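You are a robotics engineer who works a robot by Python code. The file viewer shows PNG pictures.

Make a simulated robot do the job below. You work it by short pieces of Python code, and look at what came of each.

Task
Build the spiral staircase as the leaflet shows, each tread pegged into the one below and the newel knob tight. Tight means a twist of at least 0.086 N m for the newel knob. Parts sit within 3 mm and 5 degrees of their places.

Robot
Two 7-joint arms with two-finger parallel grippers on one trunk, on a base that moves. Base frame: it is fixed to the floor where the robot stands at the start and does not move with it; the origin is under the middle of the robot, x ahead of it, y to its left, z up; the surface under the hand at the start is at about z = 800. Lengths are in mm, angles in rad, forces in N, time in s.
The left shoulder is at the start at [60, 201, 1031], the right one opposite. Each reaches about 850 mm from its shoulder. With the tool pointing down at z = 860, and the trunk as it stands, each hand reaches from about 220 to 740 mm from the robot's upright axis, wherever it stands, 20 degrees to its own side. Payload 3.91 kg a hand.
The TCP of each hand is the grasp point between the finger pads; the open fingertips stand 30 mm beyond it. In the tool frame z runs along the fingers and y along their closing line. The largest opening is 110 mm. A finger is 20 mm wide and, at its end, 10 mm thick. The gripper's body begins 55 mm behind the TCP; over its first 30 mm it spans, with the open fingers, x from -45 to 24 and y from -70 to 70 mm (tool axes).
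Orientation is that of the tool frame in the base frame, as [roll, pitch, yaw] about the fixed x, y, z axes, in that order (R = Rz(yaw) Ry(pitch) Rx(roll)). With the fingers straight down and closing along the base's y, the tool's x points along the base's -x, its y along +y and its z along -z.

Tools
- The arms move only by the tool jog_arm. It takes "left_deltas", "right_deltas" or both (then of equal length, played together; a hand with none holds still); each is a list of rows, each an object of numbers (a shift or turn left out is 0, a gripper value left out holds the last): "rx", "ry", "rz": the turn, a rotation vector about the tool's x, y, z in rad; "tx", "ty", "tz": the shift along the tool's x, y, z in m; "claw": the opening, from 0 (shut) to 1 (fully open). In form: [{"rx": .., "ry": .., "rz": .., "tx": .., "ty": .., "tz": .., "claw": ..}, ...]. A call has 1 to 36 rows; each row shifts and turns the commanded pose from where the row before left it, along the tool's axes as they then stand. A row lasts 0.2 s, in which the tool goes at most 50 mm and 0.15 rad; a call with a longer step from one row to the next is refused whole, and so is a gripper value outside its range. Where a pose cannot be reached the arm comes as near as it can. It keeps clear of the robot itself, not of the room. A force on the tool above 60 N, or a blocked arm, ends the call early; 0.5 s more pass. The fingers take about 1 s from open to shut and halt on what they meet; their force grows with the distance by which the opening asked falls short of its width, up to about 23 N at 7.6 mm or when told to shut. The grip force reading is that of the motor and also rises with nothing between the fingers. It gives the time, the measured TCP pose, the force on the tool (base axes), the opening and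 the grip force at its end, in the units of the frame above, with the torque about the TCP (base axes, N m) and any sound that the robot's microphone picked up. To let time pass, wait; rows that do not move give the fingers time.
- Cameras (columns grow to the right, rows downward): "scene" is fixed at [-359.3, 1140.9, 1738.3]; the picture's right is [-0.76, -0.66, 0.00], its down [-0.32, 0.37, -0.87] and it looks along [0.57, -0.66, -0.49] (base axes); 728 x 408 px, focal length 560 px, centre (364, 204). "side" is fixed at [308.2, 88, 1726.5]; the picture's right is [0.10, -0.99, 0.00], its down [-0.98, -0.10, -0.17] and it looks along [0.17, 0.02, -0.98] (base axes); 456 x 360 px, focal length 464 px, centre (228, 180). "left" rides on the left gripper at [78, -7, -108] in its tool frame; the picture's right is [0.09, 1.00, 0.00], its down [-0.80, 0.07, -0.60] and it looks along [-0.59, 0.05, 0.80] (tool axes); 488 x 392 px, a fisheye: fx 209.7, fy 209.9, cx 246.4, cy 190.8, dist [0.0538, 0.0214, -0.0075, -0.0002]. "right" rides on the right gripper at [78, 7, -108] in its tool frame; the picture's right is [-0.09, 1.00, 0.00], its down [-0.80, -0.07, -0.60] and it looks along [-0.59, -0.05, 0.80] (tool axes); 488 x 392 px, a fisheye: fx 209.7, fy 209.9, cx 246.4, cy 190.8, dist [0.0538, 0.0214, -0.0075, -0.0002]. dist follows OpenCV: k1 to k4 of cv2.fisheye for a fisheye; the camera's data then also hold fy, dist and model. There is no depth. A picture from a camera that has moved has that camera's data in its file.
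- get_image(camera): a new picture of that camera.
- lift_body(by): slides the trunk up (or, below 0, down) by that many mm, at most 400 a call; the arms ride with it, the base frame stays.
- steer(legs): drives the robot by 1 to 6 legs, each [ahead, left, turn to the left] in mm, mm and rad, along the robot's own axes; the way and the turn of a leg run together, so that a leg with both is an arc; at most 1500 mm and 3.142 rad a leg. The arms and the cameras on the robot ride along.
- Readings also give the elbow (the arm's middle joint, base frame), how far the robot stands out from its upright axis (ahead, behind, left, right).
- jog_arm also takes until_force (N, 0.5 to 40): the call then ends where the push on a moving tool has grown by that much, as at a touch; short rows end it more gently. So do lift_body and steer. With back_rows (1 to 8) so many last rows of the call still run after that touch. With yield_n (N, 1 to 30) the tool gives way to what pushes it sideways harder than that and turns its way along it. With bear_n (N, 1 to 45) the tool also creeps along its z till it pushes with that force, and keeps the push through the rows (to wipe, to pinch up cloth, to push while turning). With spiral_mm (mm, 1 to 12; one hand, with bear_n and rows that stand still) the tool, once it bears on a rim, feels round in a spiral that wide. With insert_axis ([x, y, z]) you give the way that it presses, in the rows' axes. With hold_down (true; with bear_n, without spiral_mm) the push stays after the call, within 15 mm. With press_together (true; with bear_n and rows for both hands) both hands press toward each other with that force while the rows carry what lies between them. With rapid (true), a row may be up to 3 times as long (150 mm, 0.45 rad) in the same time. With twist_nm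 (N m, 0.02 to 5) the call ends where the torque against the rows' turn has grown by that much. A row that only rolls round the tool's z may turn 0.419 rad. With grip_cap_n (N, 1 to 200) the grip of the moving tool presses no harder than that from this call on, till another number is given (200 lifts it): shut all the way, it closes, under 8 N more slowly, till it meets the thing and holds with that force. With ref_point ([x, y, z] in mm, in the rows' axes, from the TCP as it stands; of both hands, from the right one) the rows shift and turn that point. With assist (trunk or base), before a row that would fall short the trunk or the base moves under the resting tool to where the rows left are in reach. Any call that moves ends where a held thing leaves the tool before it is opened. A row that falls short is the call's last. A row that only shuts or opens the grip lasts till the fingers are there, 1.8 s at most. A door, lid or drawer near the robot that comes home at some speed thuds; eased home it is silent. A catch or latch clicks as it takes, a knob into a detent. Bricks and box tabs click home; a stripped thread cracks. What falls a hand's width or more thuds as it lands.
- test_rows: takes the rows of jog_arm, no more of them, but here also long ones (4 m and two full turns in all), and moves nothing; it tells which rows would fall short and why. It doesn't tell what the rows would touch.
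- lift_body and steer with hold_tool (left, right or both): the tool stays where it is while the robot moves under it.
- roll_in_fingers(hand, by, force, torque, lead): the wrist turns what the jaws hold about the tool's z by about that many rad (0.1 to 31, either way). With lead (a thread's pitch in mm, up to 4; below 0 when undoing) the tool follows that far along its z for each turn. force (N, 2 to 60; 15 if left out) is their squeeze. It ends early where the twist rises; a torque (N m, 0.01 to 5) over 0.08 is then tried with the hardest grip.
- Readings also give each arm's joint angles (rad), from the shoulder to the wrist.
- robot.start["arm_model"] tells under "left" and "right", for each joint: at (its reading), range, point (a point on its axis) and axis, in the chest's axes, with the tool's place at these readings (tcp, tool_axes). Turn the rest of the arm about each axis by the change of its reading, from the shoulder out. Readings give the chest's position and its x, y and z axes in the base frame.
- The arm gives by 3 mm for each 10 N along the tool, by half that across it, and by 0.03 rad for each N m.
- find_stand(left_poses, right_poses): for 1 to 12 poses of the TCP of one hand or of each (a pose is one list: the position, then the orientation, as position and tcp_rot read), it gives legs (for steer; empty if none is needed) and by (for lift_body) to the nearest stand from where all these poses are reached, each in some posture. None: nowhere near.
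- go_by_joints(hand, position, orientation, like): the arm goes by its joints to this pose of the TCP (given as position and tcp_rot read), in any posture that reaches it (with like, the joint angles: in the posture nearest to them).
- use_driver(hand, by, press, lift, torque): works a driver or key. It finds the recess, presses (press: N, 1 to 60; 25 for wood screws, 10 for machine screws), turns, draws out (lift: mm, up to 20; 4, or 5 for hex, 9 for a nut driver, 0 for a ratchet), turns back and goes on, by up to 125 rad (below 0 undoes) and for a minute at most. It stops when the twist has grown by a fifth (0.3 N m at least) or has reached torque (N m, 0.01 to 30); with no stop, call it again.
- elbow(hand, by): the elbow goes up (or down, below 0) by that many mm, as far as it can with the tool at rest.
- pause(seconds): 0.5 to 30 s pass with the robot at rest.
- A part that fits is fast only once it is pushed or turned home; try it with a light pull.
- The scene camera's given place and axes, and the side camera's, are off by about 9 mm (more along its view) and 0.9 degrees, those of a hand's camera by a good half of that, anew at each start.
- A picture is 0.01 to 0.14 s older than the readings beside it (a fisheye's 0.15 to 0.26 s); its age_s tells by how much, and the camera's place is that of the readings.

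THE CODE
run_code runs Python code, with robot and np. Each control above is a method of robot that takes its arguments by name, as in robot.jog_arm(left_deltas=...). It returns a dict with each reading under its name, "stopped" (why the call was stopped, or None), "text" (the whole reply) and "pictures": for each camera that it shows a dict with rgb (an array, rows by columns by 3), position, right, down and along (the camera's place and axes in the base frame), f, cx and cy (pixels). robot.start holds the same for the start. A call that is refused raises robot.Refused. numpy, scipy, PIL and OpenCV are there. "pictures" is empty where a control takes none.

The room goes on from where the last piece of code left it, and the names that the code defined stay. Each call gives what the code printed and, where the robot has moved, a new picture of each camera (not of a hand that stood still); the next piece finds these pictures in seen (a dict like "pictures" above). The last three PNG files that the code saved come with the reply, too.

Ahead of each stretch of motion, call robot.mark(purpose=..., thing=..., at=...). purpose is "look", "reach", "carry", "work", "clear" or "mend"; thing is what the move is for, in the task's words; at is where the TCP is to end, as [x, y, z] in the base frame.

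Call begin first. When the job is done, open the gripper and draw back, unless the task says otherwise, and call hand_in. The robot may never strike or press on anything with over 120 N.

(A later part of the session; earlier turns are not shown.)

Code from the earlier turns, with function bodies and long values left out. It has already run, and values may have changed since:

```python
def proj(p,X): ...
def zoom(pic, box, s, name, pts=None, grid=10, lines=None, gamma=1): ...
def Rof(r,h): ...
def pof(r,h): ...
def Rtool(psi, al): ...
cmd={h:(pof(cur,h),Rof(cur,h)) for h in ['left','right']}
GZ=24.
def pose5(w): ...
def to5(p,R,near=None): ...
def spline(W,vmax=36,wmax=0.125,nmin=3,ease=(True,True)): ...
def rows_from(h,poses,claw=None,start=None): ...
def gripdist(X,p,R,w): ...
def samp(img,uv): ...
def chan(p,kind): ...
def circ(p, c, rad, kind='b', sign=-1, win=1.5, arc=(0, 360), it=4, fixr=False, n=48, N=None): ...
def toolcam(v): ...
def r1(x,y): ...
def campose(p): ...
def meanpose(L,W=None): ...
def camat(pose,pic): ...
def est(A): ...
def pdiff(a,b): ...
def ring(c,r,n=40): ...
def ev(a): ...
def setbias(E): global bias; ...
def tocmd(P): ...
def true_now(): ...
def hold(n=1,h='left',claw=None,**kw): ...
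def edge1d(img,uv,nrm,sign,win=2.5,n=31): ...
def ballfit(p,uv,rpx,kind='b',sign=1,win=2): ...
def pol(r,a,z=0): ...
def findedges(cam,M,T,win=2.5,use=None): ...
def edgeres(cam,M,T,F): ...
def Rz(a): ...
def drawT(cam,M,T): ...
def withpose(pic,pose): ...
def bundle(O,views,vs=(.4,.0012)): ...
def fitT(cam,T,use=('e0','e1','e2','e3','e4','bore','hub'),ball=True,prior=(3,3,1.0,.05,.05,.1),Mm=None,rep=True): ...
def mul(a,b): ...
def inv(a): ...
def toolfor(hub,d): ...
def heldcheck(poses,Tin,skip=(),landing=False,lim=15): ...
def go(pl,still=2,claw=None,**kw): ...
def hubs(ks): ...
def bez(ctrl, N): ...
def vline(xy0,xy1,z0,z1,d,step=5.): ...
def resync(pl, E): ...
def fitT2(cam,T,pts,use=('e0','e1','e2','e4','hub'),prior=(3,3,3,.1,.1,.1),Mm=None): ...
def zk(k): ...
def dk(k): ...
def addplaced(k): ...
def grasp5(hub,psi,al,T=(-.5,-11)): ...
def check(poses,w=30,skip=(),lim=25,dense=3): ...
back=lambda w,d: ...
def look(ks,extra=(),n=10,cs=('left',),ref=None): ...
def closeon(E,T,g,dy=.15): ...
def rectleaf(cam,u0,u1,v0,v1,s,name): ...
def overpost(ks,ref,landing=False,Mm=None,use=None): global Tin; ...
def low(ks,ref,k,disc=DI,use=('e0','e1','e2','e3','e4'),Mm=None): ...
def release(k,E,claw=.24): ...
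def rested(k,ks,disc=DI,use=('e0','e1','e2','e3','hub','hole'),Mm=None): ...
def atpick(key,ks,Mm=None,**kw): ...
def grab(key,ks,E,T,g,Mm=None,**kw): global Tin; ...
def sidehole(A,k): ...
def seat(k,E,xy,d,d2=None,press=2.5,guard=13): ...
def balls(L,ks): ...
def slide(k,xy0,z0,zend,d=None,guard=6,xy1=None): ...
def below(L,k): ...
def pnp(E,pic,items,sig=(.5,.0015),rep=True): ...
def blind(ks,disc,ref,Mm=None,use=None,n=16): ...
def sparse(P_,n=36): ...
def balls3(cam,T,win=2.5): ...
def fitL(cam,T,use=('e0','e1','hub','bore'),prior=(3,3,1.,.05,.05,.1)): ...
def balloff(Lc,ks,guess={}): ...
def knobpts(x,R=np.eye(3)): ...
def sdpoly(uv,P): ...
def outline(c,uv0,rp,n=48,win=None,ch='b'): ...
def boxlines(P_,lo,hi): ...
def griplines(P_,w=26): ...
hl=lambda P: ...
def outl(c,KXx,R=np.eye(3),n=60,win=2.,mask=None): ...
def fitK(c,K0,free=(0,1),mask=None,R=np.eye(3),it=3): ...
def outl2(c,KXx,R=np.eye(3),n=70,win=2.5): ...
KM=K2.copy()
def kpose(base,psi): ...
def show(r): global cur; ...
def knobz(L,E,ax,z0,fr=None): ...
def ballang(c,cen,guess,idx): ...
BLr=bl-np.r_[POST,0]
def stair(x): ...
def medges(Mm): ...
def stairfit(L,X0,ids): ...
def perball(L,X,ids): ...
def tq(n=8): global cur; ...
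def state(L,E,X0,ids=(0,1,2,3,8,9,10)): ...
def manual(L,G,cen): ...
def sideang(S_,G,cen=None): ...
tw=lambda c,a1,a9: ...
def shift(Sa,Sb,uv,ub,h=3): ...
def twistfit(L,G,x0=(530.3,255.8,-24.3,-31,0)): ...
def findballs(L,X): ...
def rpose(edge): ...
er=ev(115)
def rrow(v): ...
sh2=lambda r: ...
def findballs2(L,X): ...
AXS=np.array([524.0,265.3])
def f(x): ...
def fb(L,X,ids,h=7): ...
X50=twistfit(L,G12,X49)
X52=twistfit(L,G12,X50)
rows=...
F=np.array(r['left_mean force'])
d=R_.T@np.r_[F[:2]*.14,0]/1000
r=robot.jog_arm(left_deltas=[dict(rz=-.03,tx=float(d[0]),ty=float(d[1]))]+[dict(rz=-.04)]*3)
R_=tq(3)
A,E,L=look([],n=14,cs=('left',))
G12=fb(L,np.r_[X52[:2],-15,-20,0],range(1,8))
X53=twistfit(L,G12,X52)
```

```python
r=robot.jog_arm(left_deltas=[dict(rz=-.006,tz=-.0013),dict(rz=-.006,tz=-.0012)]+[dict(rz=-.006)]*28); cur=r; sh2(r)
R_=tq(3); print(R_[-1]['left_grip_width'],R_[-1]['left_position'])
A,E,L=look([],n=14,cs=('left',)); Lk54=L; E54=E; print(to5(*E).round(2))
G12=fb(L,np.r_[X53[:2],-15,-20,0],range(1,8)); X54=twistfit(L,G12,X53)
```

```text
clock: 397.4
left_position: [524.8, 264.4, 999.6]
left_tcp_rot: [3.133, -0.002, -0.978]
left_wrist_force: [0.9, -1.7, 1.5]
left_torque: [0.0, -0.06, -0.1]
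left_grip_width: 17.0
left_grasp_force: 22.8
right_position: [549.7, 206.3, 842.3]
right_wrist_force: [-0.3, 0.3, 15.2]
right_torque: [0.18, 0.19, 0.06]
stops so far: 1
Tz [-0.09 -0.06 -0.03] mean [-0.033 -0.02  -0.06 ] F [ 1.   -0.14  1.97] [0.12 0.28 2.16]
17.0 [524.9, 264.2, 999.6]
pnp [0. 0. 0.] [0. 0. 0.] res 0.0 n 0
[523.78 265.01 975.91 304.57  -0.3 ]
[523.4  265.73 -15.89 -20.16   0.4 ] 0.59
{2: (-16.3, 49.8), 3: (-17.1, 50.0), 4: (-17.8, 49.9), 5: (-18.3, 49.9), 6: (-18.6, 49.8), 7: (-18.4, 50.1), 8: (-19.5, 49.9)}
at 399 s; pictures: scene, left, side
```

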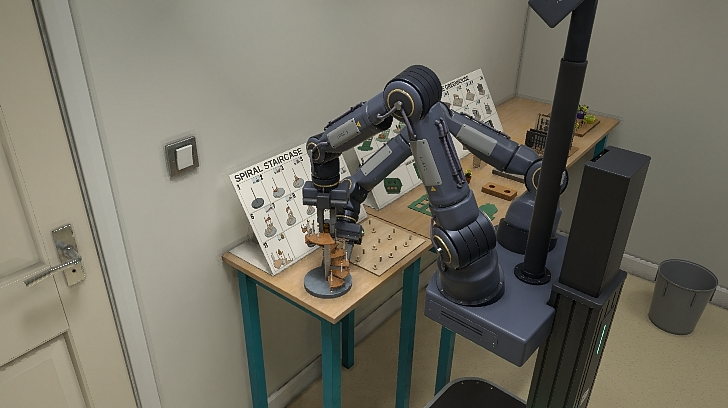

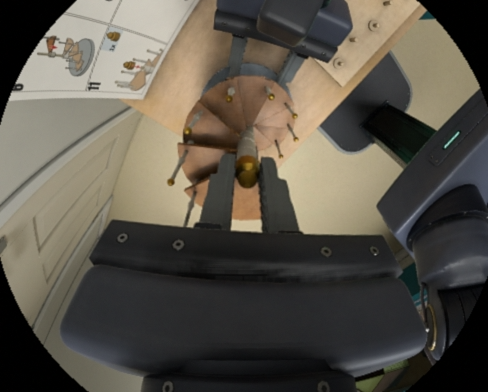

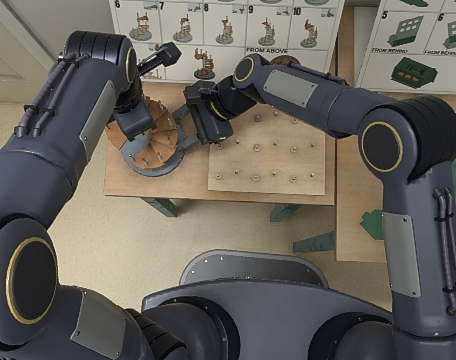

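```python
r=robot.jog_arm(right_deltas=[rrow(er*.55+[0,0,-1.9]),rrow(er*.55+[0,0,-1.9]),{},{}]); cur=r; sh2(r)
r=robot.jog_arm(left_deltas=[dict(rz=-.4),dict(rz=-.4),{},{}]); cur=r; sh2(r); print(r['left_joint angles'],r['left_elbow'])
R_=tq(2); print(R_[-1]['left_grip_width'],R_[-1]['left_position'])
A,E,L=look([],n=14,cs=('left',)); Lk55=L; E55=E; print(to5(*E).round(2))
zoom(L,(150,50,340,230),5.2,'a.png',pts=np.vstack([proj(L,tw(X53[:2],X53[2],X53[3]))]))
G12=fb(L,np.r_[X53[:2],-15,-20,0],range(3,9)); X55=twistfit(L,G12,X53)
```

```text
clock: 399.8
left_position: [524.9, 264.2, 999.6]
left_tcp_rot: [3.135, 0.006, -0.967]
left_wrist_force: [0.3, 1.2, 2.4]
left_mean force: [0.12, 0.97, 2.18]
left_torque: [-0.01, -0.05, 0.02]
left_grip_width: 17.0
left_grasp_force: 22.7
right_position: [549.4, 207.6, 843.4]
right_wrist_force: [-0.1, -0.4, 19.8]
right_mean force: [0.0, -0.57, 20.38]
right_torque: [0.2, 0.27, 0.0]
stops so far: 1
clock: 400.7
left_position: [523.8, 264.8, 999.5]
left_tcp_rot: [-3.141, 0.006, -0.166]
left_wrist_force: [0.2, 0.6, 1.7]
left_mean force: [-0.31, 0.5, 1.44]
left_torque: [-0.03, 0.07, -0.02]
left_grip_width: 17.0
left_grasp_force: 23.1
right_position: [549.5, 207.8, 843.3]
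right_wrist_force: [-0.5, -0.1, 22.2]
right_mean force: [0.06, -0.15, 21.12]
right_torque: [0.25, 0.31, 0.06]
stops so far: 1
[-0.517, 0.403, -0.702, 1.864, -0.115, 0.92, 2.902] [278.8, 246.8, 1395.0]
Tz [-0.03  0.01] mean [ 0.065 -0.01  -0.01 ] F [-0.96  0.8   1.54] [-1.18  0.62  1.38]
17.0 [523.8, 264.8, 999.5]
pnp [0. 0. 0.] [0. 0. 0.] res 0.0 n 0
[523.47 264.91 974.79 350.4   -0.28]
[523.31 264.96 -15.79 -20.34  -0.27] 0.54
{4: (-17.4, 49.7), 5: (-17.8, 50.0), 6: (-18.6, 50.0), 7: (-19.1, 49.7), 8: (-20.2, 50.1), 9: (-20.4, 49.8)}
at 402 s; pictures: scene, left, side, a.png
```

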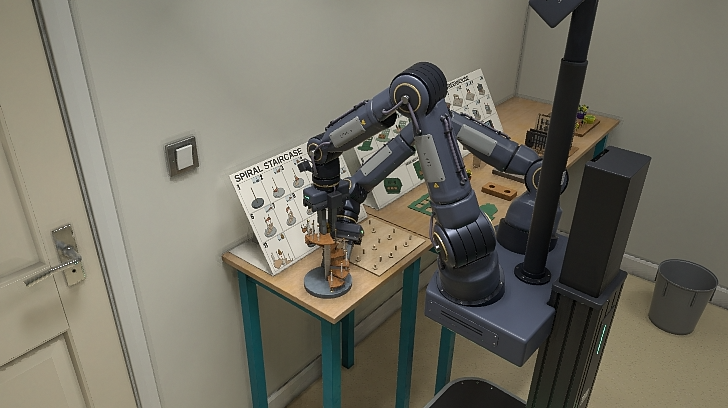

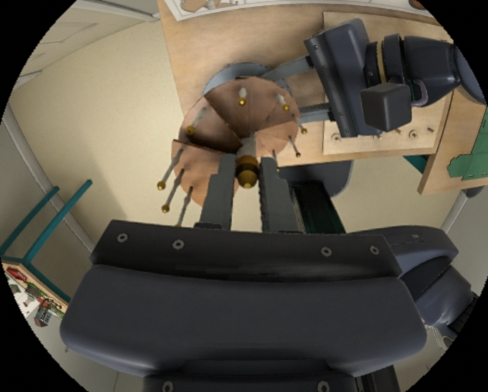

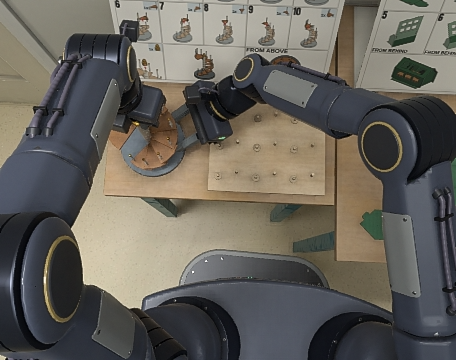

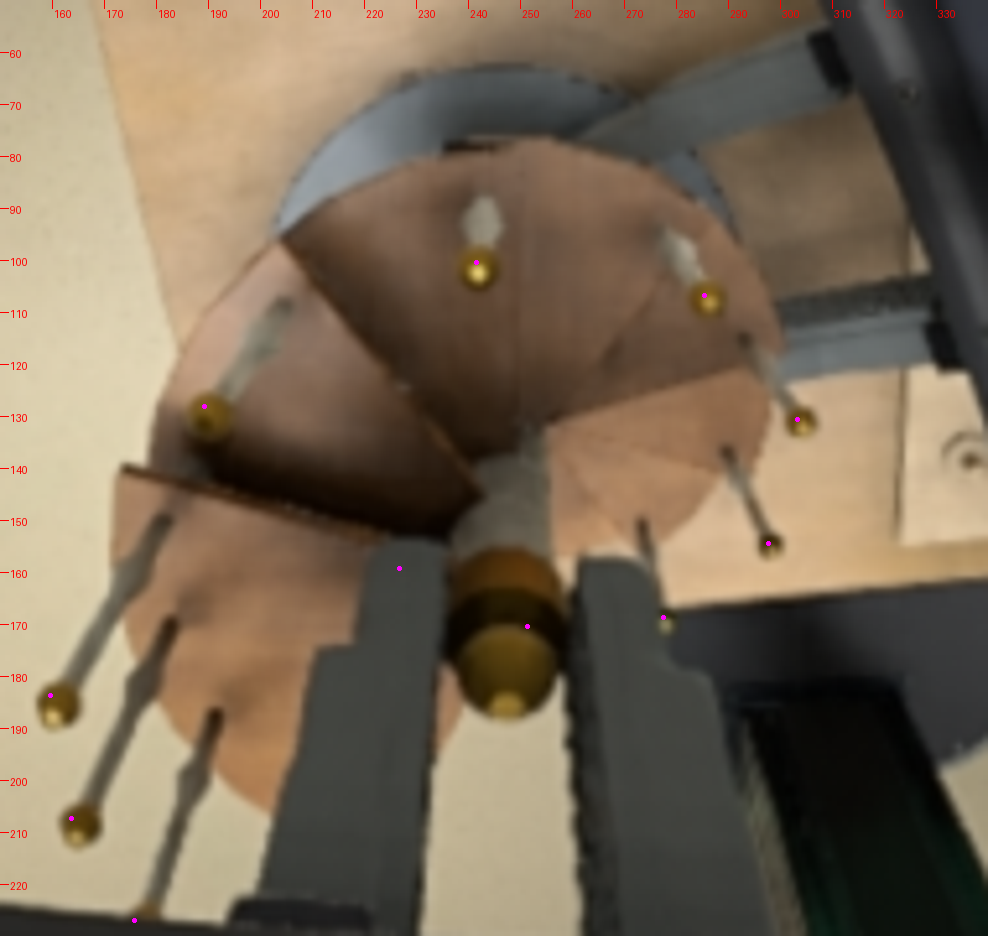

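```python
r=robot.pause(seconds=0.5)
print(r['text'])
import inspect
from PIL import Image
for c in ('left','right','side'):
    p=robot.get_image(camera=c)
    im=p['pictures'][c]['rgb']
    Image.fromarray(im).resize((im.shape[1]*2,im.shape[0]*2),Image.LANCZOS).save(f'/tmp/c_{c}.png')
```

```text
clock: 402.2
left_position: [523.8, 264.8, 999.5]
left_tcp_rot: [-3.141, 0.006, -0.168]
left_wrist_force: [-1.9, -0.4, 1.8]
left_mean force: [-1.51, 0.49, 1.65]
left_torque: [0.07, 0.02, 0.01]
left_grip_width: 17.0
left_grasp_force: 22.9
left_joint angles: [-0.517, 0.403, -0.702, 1.864, -0.115, 0.92, 2.902]
left_elbow: [278.8, 246.8, 1395.0]
right_position: [549.5, 207.8, 843.3]
right_tcp_rot: [-3.14, -0.852, 2.007]
right_wrist_force: [0.1, -0.3, 22.9]
right_mean force: [-0.07, -0.51, 22.16]
right_torque: [0.29, 0.29, 0.03]
right_grip_width: 46.1
right_grasp_force: 0.1
right_joint angles: [-0.38, 1.356, 0.113, 1.206, 0.6, 0.817, 1.143]
right_elbow: [467.7, -111.4, 1192.6]
trunk travel left (down, up): [-524.0, 66.0]
robot x, y, heading: [102.8, 2.0, 0.005]
stands out: [565.0, 287.0, 323.0, 292.0]
chest position: [103.4, 0.6, 1079.0]
chest axes: [[1.0, 0.0015, -0.0009], [-0.0015, 1.0, -0.0003], [0.0009, 0.0003, 1.0]]
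stops so far: 1
at 402 s; pictures: scene, side, c_left.png, c_right.png, c_side.png
```

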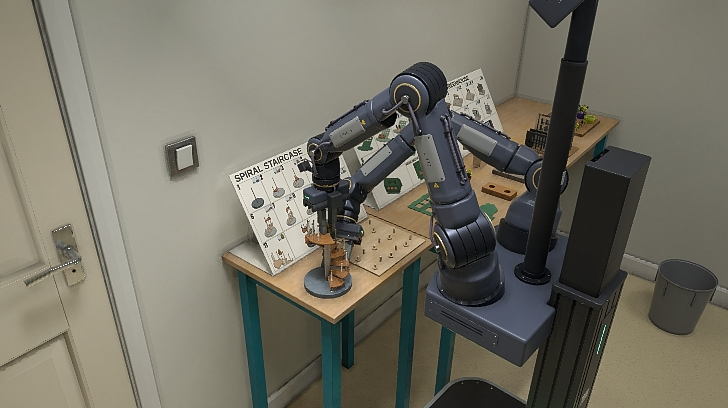

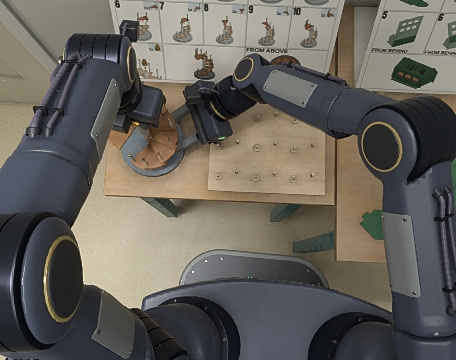

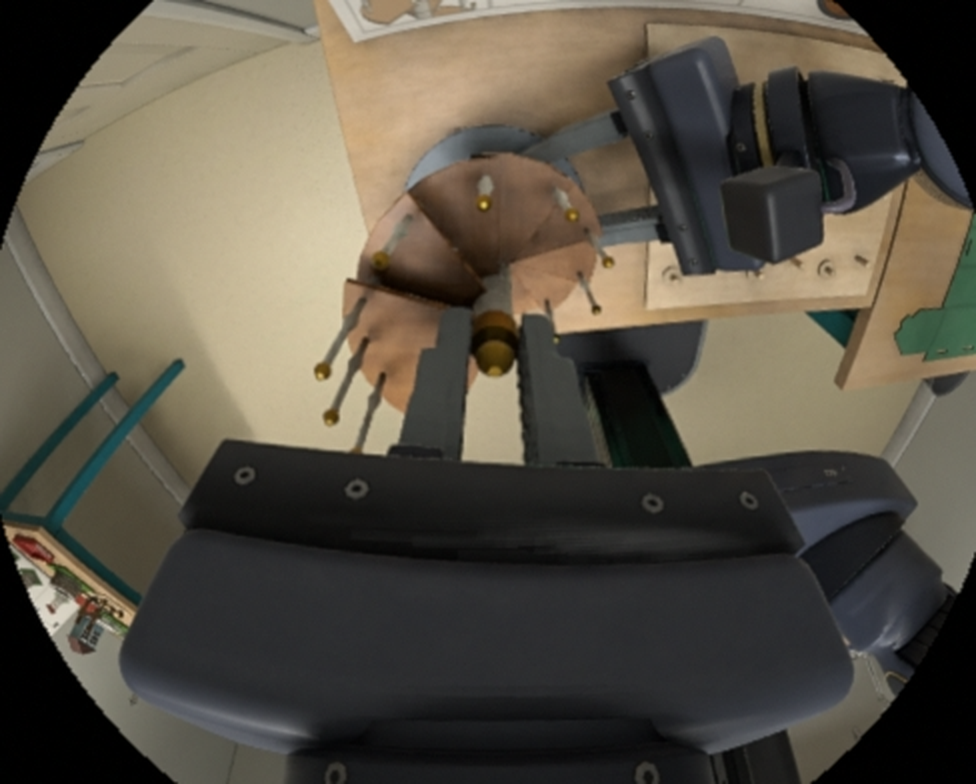

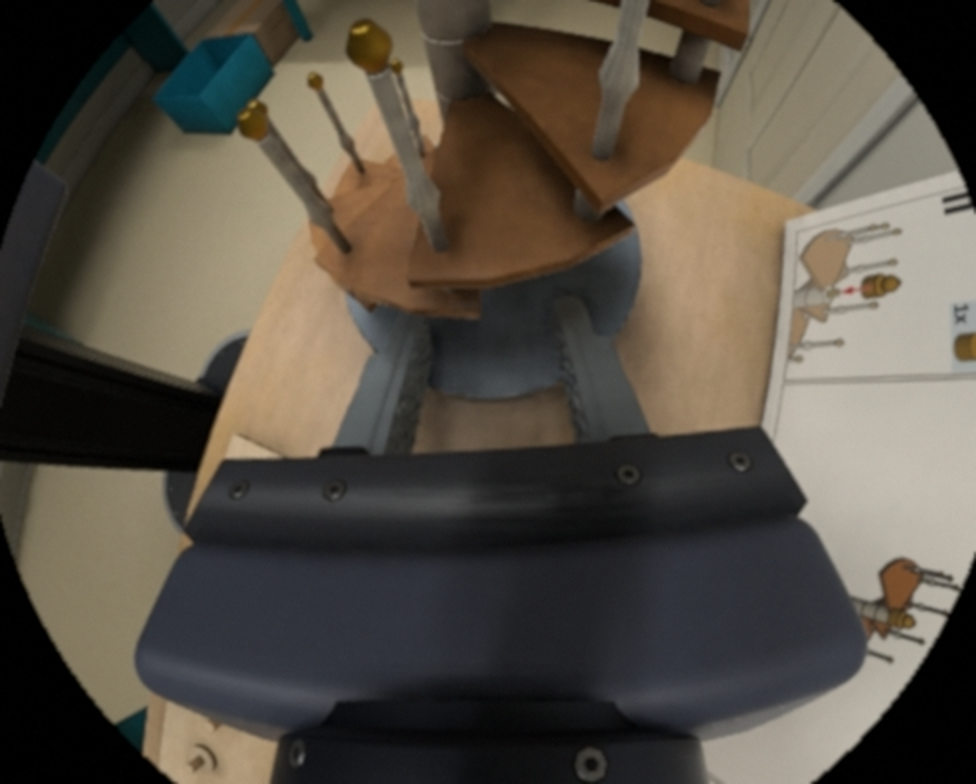

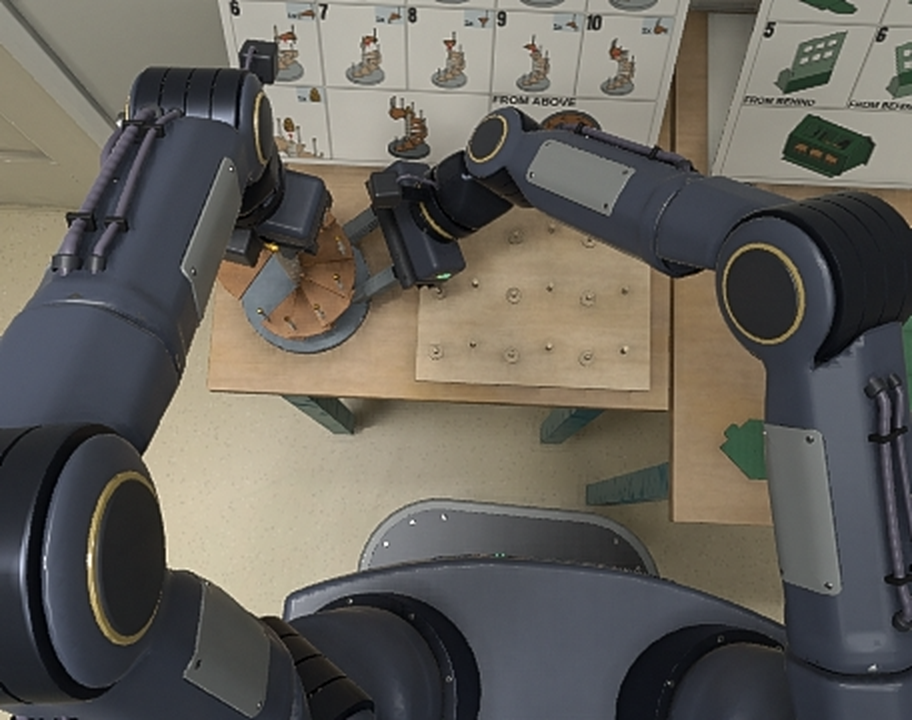

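```python
robot.mark(purpose='work',thing='newel knob',at=[523.8,264.8,999.5])
r=robot.jog_arm(left_deltas=[dict(rz=0.02)]*4+[{}]*2)
sh2(r); cur=r
_=tq(6); print(cur['left_grip_width'],cur['left_tcp_rot'])
```

```text
clock: 403.5
left_position: [524.0, 264.7, 999.4]
left_tcp_rot: [3.14, 0.008, -0.241]
left_wrist_force: [-0.2, 1.1, 1.3]
left_mean force: [0.2, 1.48, 1.2]
left_torque: [0.01, -0.02, 0.05]
left_grip_width: 16.8
left_grasp_force: 23.0
right_position: [549.5, 207.8, 843.3]
right_wrist_force: [-0.7, -0.2, 21.5]
right_mean force: [-0.27, -0.22, 22.47]
right_torque: [0.24, 0.28, 0.04]
stops so far: 1
Tz [0.03 0.06 0.03 0.01 0.02 0.  ] mean [0.015 0.017 0.025] F [0.08 1.1  1.69] [0.42 1.47 1.63]
16.8 [-3.141, 0.008, -0.243]
at 407 s; pictures: scene, left, side
```

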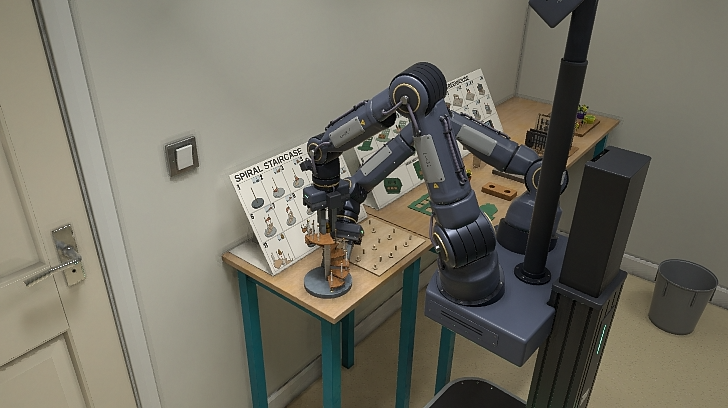

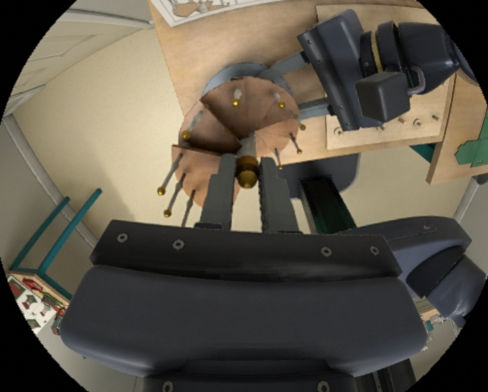

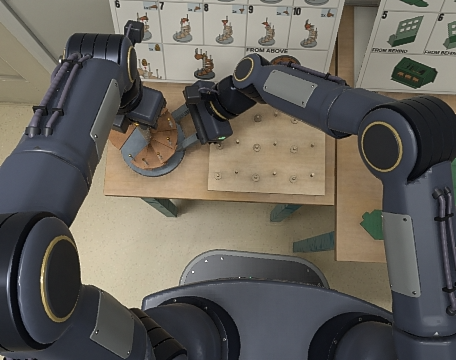

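```python
print(np.c_[np.hypot(BLr[:,0],BLr[:,1]),np.degrees(np.arctan2(BLr[:,1],BLr[:,0])),BLr[:,2]].round(1))
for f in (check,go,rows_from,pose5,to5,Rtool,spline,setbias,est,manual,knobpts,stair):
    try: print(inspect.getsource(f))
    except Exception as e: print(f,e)
print(X55,AXS,KM)
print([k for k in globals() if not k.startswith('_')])
```

```text
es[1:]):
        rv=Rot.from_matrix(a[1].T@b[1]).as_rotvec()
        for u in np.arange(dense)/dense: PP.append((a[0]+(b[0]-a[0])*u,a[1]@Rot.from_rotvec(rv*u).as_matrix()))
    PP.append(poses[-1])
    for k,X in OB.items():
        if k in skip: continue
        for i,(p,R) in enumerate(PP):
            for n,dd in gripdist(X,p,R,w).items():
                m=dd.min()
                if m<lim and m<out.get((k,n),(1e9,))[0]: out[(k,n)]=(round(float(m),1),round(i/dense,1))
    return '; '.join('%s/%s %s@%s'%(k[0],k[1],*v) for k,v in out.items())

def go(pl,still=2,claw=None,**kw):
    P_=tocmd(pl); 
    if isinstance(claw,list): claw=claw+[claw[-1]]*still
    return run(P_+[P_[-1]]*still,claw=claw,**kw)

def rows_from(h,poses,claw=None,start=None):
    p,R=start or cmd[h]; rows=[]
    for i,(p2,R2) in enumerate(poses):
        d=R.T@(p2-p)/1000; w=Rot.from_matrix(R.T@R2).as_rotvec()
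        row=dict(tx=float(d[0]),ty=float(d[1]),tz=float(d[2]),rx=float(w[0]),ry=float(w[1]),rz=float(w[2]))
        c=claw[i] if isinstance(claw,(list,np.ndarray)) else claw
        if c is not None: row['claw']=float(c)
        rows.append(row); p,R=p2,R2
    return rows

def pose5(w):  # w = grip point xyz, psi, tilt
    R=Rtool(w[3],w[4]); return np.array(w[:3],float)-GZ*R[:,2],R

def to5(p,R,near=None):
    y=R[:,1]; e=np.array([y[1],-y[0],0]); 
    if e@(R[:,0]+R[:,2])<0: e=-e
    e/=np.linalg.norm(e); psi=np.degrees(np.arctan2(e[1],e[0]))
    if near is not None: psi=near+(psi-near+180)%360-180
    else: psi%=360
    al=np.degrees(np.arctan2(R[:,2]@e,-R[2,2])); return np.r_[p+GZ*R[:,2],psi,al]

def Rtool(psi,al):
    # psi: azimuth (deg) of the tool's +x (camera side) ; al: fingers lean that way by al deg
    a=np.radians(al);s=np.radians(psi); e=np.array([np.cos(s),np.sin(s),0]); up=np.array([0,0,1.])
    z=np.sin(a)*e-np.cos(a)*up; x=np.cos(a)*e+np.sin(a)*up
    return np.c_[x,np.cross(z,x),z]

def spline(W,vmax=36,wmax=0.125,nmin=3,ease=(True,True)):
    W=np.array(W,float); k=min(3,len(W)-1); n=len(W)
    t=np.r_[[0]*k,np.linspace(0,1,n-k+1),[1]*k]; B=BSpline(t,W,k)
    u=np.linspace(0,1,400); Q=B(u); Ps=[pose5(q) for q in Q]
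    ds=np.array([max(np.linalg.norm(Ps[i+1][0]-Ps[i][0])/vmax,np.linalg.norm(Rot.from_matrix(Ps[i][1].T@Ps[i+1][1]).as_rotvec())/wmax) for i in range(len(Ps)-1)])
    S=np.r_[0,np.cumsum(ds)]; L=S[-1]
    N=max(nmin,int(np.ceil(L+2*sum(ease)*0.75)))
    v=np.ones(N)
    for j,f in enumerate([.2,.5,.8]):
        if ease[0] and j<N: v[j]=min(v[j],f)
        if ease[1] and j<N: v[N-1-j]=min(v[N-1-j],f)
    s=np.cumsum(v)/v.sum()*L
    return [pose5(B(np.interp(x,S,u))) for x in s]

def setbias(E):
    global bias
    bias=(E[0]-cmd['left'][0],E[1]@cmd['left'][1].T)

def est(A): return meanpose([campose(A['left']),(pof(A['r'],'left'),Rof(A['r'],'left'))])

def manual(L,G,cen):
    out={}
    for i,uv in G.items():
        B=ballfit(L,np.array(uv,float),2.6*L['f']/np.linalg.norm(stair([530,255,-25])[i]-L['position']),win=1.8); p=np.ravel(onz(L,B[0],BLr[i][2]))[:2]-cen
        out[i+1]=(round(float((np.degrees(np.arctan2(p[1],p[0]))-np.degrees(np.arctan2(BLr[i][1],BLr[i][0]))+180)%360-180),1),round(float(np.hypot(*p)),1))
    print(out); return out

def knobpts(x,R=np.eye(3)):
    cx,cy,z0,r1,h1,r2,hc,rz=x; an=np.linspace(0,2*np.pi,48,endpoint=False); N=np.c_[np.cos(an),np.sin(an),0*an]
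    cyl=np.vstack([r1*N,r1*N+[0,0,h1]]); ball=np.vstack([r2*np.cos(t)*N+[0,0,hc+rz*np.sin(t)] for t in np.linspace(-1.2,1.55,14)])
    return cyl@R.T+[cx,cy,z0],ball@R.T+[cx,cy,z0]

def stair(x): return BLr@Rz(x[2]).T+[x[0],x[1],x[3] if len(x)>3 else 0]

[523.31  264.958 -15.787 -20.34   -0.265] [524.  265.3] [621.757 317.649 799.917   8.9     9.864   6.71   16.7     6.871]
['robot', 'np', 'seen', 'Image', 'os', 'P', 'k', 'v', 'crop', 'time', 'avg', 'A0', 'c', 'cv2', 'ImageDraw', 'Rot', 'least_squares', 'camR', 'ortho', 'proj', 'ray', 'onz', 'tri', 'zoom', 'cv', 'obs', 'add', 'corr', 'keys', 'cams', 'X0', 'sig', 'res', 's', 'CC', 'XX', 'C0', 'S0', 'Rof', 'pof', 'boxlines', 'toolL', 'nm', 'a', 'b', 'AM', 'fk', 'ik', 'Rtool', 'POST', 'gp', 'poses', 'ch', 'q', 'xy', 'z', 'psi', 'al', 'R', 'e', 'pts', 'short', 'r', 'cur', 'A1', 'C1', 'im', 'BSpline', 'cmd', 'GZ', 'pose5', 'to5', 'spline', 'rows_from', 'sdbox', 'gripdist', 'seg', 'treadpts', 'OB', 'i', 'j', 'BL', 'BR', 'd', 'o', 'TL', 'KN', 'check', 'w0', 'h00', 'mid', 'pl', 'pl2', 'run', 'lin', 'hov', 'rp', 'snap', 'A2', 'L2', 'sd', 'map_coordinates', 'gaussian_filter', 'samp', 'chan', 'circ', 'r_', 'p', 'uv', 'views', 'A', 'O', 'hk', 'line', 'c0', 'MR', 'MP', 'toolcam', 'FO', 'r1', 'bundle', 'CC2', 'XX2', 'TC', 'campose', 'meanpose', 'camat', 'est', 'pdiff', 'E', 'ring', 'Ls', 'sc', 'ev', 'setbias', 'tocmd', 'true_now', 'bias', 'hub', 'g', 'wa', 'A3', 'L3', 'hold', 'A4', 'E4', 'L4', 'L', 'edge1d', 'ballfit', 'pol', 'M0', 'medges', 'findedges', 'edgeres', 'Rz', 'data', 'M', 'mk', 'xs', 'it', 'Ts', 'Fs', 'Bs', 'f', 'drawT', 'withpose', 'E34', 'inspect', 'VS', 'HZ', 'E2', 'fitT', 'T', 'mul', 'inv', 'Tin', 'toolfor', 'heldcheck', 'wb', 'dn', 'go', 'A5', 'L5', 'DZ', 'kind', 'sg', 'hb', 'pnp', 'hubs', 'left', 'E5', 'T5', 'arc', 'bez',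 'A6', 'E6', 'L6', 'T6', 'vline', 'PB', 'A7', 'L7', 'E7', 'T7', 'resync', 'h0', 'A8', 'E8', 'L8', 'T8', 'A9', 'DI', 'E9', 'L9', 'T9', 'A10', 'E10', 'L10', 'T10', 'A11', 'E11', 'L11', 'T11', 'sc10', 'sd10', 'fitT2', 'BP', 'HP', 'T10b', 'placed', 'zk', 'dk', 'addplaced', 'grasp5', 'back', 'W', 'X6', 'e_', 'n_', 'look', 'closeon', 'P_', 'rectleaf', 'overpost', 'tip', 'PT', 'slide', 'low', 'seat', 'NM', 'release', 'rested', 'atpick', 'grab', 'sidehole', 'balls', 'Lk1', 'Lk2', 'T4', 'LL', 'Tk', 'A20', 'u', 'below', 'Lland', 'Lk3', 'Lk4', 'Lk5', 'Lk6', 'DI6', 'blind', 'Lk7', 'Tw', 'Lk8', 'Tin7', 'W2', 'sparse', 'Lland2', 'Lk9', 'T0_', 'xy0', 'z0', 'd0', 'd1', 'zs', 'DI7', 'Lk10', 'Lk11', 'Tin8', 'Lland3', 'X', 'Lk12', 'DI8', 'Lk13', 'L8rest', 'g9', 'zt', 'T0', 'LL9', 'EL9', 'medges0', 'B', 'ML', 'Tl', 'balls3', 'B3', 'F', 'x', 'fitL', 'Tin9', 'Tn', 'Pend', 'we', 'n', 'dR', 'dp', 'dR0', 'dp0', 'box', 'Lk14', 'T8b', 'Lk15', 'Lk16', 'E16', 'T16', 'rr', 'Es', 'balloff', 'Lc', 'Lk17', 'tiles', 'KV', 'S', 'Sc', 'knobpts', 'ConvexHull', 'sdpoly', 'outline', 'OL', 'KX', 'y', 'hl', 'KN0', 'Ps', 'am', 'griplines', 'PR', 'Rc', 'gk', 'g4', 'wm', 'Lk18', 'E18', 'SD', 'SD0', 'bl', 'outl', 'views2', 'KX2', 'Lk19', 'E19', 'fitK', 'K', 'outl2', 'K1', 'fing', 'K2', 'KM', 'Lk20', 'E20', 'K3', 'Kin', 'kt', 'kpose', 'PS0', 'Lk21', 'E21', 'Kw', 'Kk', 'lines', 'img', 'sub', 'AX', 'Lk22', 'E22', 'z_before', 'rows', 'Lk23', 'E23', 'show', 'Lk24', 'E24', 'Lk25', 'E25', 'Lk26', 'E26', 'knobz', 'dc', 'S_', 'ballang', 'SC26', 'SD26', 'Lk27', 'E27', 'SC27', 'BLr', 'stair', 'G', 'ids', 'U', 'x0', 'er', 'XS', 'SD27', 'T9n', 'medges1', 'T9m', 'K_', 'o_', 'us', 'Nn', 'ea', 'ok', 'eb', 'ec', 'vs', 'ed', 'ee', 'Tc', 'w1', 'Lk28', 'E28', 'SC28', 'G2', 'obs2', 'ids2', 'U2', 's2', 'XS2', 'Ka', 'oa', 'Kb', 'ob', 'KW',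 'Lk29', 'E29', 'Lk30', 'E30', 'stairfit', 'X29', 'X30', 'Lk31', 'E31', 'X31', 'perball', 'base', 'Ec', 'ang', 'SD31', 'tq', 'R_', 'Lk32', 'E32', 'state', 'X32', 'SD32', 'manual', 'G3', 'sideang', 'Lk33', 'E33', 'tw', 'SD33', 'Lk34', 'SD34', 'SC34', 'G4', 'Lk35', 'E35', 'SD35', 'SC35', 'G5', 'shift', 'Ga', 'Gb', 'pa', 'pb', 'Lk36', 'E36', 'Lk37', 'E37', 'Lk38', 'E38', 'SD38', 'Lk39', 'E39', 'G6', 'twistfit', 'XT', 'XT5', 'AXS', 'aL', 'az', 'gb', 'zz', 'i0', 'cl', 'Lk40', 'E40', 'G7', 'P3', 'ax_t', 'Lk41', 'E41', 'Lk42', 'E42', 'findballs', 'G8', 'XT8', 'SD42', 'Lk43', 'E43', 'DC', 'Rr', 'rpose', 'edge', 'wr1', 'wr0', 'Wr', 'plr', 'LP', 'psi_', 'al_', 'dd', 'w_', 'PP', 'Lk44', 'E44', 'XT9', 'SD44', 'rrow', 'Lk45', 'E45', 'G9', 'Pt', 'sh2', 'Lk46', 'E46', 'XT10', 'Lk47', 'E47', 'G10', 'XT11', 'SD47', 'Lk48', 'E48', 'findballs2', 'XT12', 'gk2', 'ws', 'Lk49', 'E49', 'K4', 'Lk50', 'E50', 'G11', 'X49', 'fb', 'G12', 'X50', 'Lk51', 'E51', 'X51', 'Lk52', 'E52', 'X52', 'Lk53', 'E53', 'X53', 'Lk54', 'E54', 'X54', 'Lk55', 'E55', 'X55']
at 407 s; pictures: none, as the robot has not moved
```

```python
print(np.c_[np.hypot(BLr[:,0],BLr[:,1]),np.degrees(np.arctan2(BLr[:,1],BLr[:,0])),BLr[:,2]].round(1))
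print(GZ)
A,E56,Lk56=look([],n=10,cs=('left',))
X56=twistfit(Lk56,fb(Lk56,X55,[3,4,5,6,7,8,9]),X55)
zoom(Lk56,(140,40,330,250),5,'/tmp/a.png',pts=proj(Lk56,tw(X56[:2],X56[2],X56[3])))
print(to5(*E56))
```

```text
[[  49.9  161.8  875.6]
 [  49.9 -162.1  892.6]
 [  49.9 -126.2  909.6]
 [  49.9  -90.2  926.6]
 [  49.9  -54.2  943.6]
 [  49.9  -18.2  960.6]
 [  49.9   17.8  977.6]
 [  49.9   53.8  994.6]
 [  49.9   89.8 1011.6]
 [  49.9  109.8 1011.6]
 [  49.9  129.8 1011.6]]
24.0
pnp [0. 0. 0.] [0. 0. 0.] res 0.0 n 0
[522.79 265.28 -15.89 -20.34   0.07] 0.49
{4: (-17.6, 49.9), 5: (-18.1, 50.1), 6: (-18.9, 49.9), 7: (-19.0, 49.6), 8: (-19.9, 50.1), 9: (-20.2, 49.9), 10: (-20.3, 49.8)}
[523.106 265.114 975.156 346.073  -0.381]
at 407 s; pictures: a.png
```

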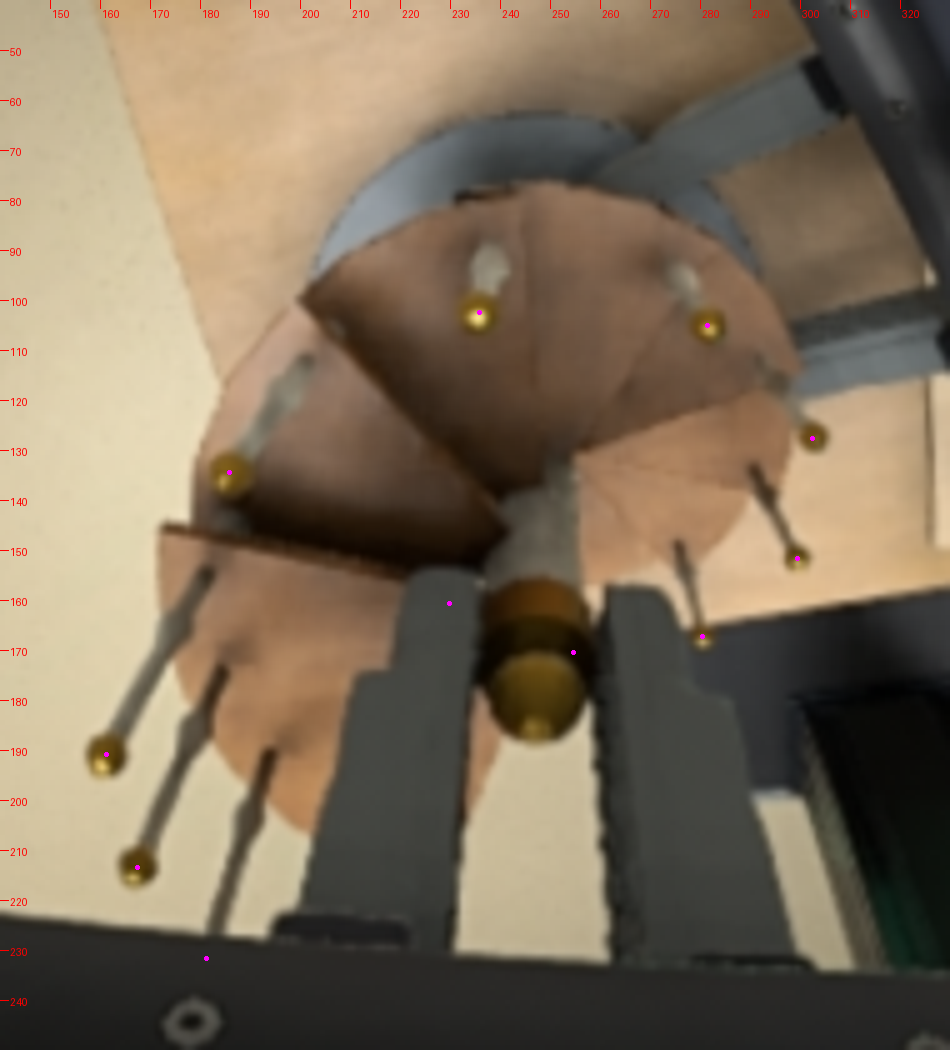

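```python
AXS=np.array([522.9,265.2]); X=X56
Bp=tw(AXS,X[2],X[3])
def forkpose(psi,c,n,z,psi_path=None):
    pp=psi if psi_path is None else psi_path
    cv_=ev(pp+90)[:2]; nv=ev(pp+180)[:2]
    return pose5([*(AXS+c*cv_+n*nv),z,psi,0])
w=to5(*E56); print(w, ev(90))
z0=w[2]; z1=z0+2.5
path=[(343,0,0,z0+.5),(337.5,0,0,z0+1.3),(330.5,0,0.3,z0+2),(323,0,1.5,z1),(315.5,0.2,4,z1),(308,0.6,8,z1),(301.5,1.5,12.5,z1),(296.5,3.6,16.8,z1),(293.8,7,19.9,z1),(293,11.2,21.2,z1),(293,15,21.3,z1),(293,17.5,21.3,z1)]
plF=[forkpose(*p) for p in path]
kp=np.vstack(knobpts([*AXS,967.5,*KM[3:]]))
for p,R in plF:
    dk=min(v.min() for v in gripdist(kp,p,R,25).values())
    db=[ (k,round(float(v.min())-2.6,1),int(v.argmin())+1) for k,v in gripdist(Bp,p,R,25).items() if v.min()<12]
    print(to5(p,R).round(1),round(dk,1),db)
# finger outline check
p,R=E56
def fl(w_):
    out=[]
    for sg in (-1,1):
        pts=np.array([[10,sg*w_/2,-55],[10,sg*w_/2,30],[10,sg*(w_/2+10),30],[10,sg*(w_/2+10),5],[10,sg*(w_/2+16),5],[10,sg*(w_/2+16),-55]],float)
        q=np.vstack([np.linspace(pts[i],pts[i+1],8) for i in range(5)])
        out.append(proj(Lk56,q@R.T+p))
    return out
zoom(Lk56,(170,130,320,250),6,'/tmp/a.png',lines=fl(16.8))
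```

```text
[523.106 265.114 975.156 346.073  -0.381] [0. 1. 0.]
[522.9 265.2 975.7 343.    0. ] 3.6 []
[522.9 265.2 976.5 337.5   0. ] 3.6 []
[522.6 265.3 977.2 330.5   0. ] 3.6 []
[521.7 266.1 977.7 323.    0. ] 3.6 []
[520.2 268.1 977.7 315.5   0. ] 3.4 []
[518.4 271.9 977.7 308.    0. ] 3.0 []
[517.6 276.6 977.7 301.5   0. ] 2.5 [('fing', 8.6, 9)]
[518.6 281.8 977.7 296.5   0. ] 2.4 [('fing', 4.2, 9)]
[521.3 286.2 977.7 293.8   0. ] 2.4 [('fing', 1.2, 9)]
[524.9 289.1 977.7 293.    0. ] 2.4 [('fing', 0.4, 9)]
[528.4 290.7 977.7 293.    0. ] 2.4 [('tip', 9.0, 8), ('fing', 0.3, 9)]
[530.7 291.6 977.7 293.    0. ] 2.4 [('tip', 6.5, 8), ('fing', 0.3, 9)]
at 407 s; pictures: a.png
```

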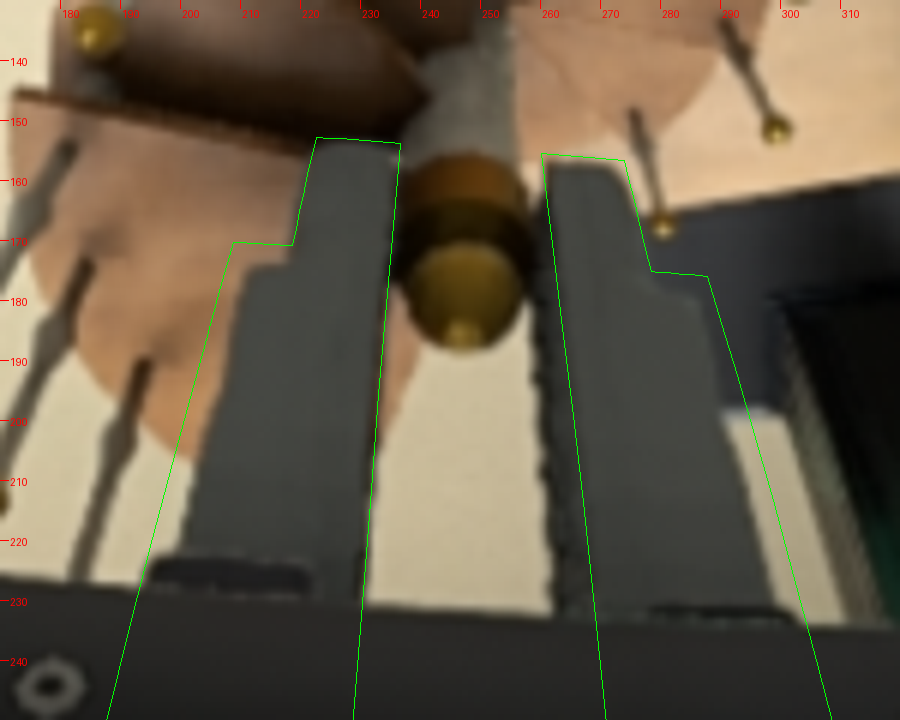

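```python
path=[(343,0,0,z0+.5),(337.5,0,0,z0+1.3),(330.5,0,0.3,z0+2),(323,0,1.5,z1),(315.5,0.2,4,z1),(308,0.6,8,z1),(301,1.5,12.5,z1),(295.5,3.6,16.8,z1),(292.6,7,19.9,z1),(292,11.2,21.2,z1),(292,15,21.3,z1),(292,17.5,21.3,z1)]
plF=[forkpose(*p) for p in path]
cmd['left']=(E56[0].copy(),E56[1].copy()); setbias(E56)
rows=[dict(claw=25/110)]+rows_from('left',plF)+[{},{}]
rr_=[{}]+[rrow([0,0,-0.4])]*10+[{}]*4
robot.mark(purpose='mend',thing='landing, dragged round by the newel knob',at=plF[-1][0].round(1).tolist())
r=robot.jog_arm(left_deltas=rows,right_deltas=rr_); cur=r; sh2(r)
cmd['left']=(plF[-1][0].copy(),plF[-1][1].copy())
A,E57,Lk57=look([],n=10,cs=('left',))
print(to5(*E57).round(2))
zoom(Lk57,(140,40,350,250),5,'/tmp/a.png',pts=proj(Lk57,tw(AXS,X[2],X[3])))
```

```text
clock: 410.8
left_position: [533.2, 290.7, 1000.5]
left_tcp_rot: [3.141, 0.001, -1.189]
left_wrist_force: [0.2, 0.0, -0.5]
left_mean force: [-0.01, -0.19, 0.09]
left_torque: [0.01, 0.01, -0.01]
left_grip_width: 25.0
left_grasp_force: 0.0
right_position: [550.9, 207.7, 842.9]
right_wrist_force: [-0.2, -0.3, 28.8]
right_mean force: [0.36, 0.15, 29.45]
right_torque: [0.33, 0.42, 0.03]
stops so far: 1
pnp [0. 0. 0.] [0. 0. 0.] res 0.0 n 0
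[532.4  291.29 976.38 291.88  -0.01]
at 411 s; pictures: scene, left, side, a.png
```

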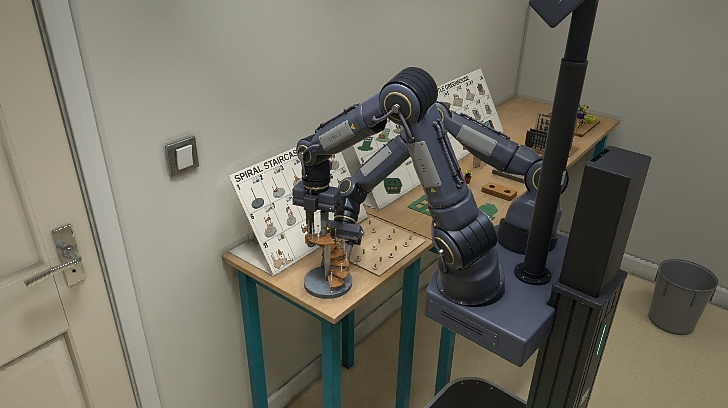

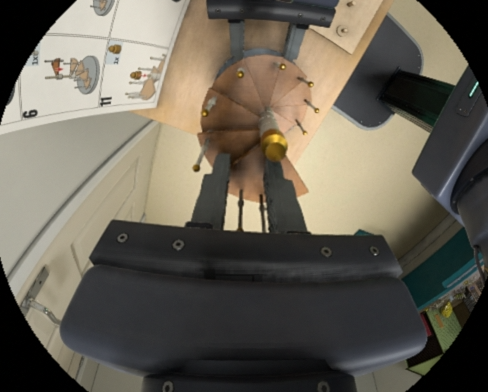

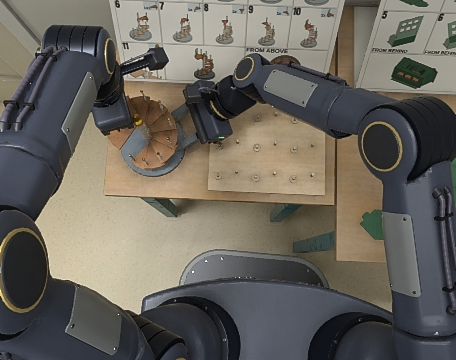

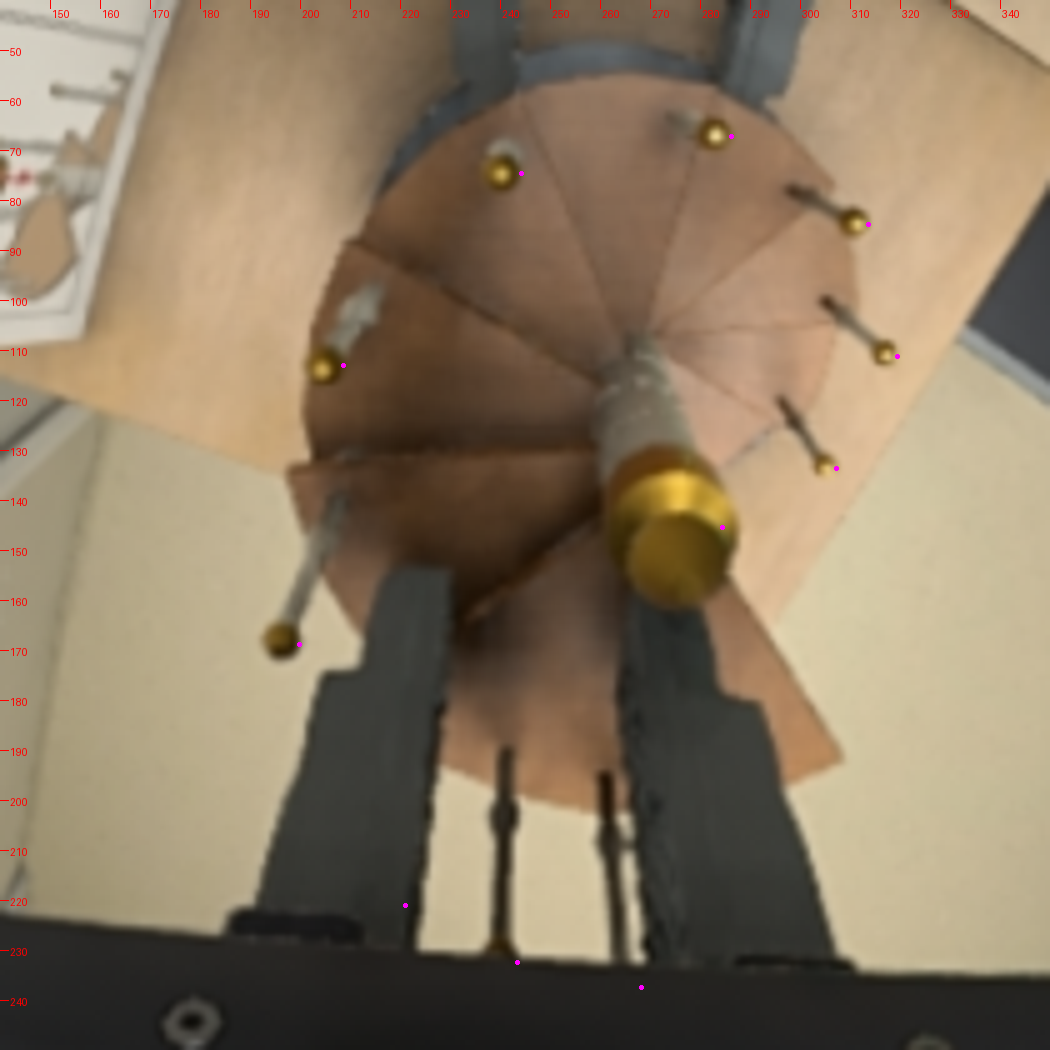

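```python
Xs=X56.copy(); Xs[:2]=AXS+ev(22)[:2]*2.3
G57=fb(Lk57,Xs,[1,2,3,4,5,6,7],h=6)
X57=twistfit(Lk57,G57,Xs)
K57,o=knobz(Lk57,E57,X57[:2],967.5)
p,R=E57
Bp=tw(X57[:2],X57[2],X57[3]); print('ball9 in tool',((Bp[8]-p)@R).round(1),'ball8',((Bp[7]-p)@R).round(1),'axis',((np.r_[X57[:2],975]-p)@R).round(1))
zoom(Lk57,(140,40,350,250),5,'/tmp/a.png',pts=np.vstack([proj(Lk57,Bp),o]))
```

```text
[525.05 266.21 -15.86 -20.2   -0.77] 0.3
{2: (-16.0, 49.5), 3: (-16.5, 49.6), 4: (-17.4, 49.8), 5: (-18.0, 50.0), 6: (-18.6, 49.9), 7: (-19.1, 50.0), 8: (-20.3, 49.5)}
knob [524.82 266.11 966.56] bias 0.02 in tool [20.54 16.43 33.81]
ball9 in tool [-16.4 -17.4 -11.2] ball8 [  9.9 -32.6   5.8] axis [20.5 16.2 25.4]
at 411 s; pictures: a.png
```

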